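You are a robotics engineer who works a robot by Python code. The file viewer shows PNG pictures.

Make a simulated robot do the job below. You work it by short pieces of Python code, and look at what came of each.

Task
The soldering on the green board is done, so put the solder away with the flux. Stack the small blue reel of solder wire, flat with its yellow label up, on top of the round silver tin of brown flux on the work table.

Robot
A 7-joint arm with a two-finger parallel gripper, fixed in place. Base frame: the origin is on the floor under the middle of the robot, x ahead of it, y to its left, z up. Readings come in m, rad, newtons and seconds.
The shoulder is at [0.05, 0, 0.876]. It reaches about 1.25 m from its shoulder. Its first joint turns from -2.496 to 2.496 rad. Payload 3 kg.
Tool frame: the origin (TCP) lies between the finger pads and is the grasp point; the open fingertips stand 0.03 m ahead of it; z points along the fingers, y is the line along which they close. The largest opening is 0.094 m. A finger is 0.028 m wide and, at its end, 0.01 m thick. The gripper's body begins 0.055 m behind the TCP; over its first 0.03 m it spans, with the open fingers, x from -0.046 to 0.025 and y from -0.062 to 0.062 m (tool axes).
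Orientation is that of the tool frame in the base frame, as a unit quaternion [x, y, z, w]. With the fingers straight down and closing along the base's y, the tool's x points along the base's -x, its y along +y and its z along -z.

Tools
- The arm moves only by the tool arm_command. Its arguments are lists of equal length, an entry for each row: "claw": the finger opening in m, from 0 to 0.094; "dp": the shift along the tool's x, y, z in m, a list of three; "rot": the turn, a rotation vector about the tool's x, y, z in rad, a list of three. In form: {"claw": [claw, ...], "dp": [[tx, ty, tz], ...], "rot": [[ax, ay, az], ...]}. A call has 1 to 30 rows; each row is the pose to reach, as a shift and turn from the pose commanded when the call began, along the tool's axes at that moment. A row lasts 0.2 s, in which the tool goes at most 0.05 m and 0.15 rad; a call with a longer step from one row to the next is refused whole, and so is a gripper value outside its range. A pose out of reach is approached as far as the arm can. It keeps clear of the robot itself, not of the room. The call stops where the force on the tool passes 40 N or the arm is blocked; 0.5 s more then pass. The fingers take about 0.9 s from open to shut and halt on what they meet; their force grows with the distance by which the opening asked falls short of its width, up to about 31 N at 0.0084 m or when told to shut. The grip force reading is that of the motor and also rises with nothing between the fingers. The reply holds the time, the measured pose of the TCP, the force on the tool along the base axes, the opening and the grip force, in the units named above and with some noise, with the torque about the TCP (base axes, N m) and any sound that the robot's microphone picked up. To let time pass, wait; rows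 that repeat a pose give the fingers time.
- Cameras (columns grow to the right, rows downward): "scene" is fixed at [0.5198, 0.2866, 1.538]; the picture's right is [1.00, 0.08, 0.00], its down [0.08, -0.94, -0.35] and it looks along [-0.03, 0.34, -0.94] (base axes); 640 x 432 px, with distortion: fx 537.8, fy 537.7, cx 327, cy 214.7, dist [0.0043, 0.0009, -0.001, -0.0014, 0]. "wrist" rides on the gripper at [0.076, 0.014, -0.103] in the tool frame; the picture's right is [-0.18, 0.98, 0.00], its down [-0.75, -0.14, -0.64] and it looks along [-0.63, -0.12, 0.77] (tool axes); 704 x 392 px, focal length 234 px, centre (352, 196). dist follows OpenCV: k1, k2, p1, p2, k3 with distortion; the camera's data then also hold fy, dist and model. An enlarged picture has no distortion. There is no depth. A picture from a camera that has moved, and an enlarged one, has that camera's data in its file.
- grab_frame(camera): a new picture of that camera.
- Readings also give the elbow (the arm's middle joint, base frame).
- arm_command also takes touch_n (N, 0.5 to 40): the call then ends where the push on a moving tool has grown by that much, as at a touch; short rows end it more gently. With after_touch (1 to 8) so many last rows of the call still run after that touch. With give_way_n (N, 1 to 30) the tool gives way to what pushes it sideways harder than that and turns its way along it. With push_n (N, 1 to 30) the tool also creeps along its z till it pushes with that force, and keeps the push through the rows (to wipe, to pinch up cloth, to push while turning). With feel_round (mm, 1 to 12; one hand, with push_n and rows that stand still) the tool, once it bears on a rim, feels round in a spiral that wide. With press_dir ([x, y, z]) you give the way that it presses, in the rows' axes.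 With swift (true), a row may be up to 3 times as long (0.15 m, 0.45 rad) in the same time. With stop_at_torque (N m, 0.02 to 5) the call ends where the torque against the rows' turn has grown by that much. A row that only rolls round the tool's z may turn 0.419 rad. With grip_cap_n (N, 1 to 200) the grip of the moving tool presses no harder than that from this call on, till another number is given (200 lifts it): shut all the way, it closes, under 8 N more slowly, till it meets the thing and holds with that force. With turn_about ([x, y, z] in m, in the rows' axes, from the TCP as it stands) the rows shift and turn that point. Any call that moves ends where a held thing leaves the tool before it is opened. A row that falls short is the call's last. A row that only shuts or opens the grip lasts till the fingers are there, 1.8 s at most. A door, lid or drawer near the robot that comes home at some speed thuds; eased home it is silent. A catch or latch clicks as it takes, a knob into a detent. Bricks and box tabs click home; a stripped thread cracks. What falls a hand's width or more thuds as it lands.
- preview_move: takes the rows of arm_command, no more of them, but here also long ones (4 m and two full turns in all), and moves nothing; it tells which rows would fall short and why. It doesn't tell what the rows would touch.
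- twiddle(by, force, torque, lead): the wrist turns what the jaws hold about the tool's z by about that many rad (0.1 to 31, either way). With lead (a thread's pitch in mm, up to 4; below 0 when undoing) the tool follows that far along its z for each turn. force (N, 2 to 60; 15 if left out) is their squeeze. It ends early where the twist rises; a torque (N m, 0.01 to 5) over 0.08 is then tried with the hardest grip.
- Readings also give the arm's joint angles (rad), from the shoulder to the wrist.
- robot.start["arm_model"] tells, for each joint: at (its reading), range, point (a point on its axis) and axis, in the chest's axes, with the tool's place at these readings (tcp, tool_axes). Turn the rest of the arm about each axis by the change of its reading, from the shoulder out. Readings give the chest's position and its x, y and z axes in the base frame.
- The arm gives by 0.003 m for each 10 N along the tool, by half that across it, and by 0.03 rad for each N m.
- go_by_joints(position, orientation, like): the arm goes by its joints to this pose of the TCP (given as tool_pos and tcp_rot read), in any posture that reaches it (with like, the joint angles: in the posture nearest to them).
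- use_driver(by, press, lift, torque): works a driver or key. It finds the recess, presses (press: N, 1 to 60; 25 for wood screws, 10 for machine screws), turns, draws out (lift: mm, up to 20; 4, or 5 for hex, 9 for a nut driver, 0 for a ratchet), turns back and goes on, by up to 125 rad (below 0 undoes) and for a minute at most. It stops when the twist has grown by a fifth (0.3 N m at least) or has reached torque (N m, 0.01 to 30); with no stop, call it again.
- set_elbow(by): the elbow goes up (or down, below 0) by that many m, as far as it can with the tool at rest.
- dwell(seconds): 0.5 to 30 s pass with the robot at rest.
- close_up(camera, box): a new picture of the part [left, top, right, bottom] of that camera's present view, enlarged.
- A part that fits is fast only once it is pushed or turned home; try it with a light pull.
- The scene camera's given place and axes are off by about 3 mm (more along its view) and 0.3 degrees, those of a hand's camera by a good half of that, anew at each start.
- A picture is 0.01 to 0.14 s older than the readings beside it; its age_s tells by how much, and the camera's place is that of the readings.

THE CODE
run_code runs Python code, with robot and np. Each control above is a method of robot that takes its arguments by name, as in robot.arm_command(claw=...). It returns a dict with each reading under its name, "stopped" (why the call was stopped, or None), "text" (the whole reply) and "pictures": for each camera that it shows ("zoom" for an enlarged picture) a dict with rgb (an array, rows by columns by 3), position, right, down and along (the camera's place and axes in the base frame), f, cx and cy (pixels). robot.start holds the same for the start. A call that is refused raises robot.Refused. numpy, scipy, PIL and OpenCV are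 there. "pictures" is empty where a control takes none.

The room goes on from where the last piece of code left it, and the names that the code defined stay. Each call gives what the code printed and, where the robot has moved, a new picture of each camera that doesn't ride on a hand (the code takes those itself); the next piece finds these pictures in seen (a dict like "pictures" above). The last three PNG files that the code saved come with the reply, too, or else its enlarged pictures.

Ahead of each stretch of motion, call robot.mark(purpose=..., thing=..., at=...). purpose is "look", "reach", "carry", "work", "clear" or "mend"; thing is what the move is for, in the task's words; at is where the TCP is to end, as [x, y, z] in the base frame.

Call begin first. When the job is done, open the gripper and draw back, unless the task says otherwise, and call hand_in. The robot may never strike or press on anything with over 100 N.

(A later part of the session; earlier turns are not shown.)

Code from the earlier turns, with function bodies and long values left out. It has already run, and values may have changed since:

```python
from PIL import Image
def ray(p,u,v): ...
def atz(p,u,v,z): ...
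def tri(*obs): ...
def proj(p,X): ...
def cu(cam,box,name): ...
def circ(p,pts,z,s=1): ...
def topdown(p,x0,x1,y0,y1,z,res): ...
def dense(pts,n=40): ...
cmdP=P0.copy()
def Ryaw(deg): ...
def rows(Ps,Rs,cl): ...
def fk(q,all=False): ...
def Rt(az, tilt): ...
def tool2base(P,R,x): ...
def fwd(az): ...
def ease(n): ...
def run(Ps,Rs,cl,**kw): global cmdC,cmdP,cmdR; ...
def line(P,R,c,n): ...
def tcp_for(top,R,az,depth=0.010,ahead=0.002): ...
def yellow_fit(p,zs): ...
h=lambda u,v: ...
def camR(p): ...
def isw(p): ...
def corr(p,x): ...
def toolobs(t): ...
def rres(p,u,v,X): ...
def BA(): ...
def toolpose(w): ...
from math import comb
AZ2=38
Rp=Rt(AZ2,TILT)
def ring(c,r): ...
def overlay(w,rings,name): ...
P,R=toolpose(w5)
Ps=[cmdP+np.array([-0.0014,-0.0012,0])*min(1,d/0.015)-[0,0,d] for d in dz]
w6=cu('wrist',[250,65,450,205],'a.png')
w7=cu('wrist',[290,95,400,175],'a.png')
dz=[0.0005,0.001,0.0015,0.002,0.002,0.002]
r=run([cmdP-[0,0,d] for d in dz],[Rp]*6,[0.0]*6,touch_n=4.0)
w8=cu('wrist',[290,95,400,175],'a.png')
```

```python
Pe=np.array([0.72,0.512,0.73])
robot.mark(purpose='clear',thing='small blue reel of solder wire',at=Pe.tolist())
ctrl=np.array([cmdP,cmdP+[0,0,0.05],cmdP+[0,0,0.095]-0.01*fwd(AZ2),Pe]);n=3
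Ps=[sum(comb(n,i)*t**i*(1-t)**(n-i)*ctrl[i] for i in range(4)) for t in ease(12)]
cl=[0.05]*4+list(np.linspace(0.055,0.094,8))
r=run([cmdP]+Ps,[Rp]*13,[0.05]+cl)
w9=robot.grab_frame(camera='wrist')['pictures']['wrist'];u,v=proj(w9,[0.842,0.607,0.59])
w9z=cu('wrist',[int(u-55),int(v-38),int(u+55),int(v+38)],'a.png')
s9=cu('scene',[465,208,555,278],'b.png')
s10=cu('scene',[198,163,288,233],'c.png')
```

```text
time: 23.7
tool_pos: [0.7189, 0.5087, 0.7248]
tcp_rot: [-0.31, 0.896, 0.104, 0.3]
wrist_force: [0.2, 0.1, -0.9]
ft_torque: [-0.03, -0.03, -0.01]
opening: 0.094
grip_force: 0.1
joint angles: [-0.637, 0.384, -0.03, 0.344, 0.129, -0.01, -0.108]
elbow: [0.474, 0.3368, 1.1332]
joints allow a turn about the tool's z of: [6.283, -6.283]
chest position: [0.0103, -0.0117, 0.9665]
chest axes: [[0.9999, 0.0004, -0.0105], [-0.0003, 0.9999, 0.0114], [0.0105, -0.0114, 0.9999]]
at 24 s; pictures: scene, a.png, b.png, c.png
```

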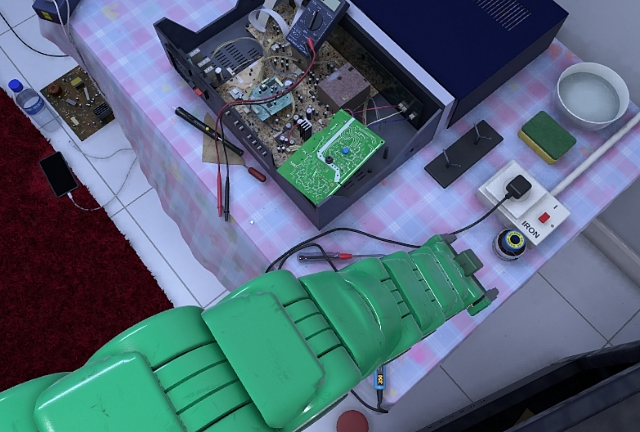

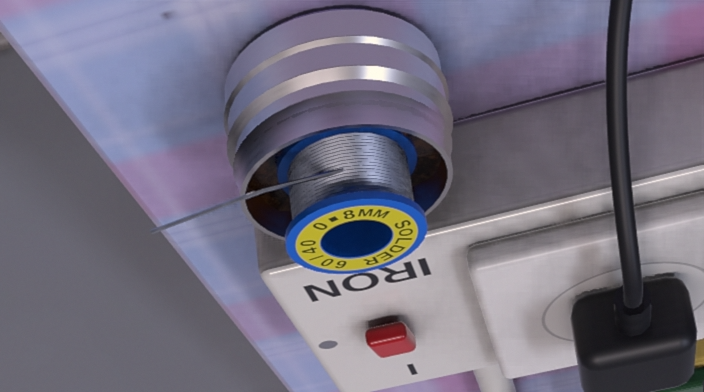

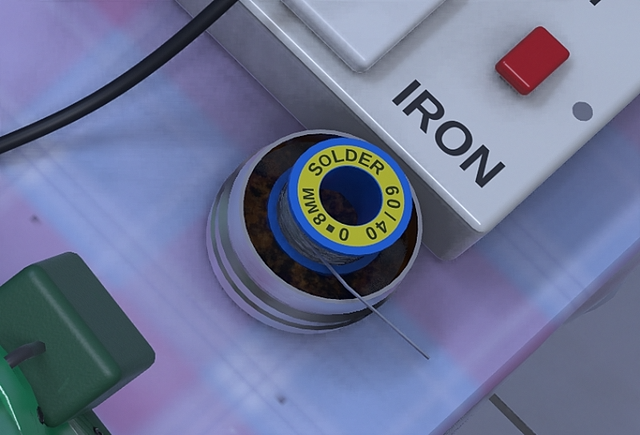

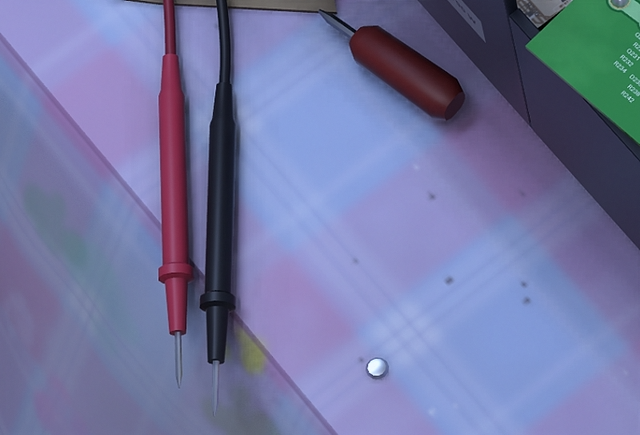

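Request:
hand_in()

```text
Handed in.
```

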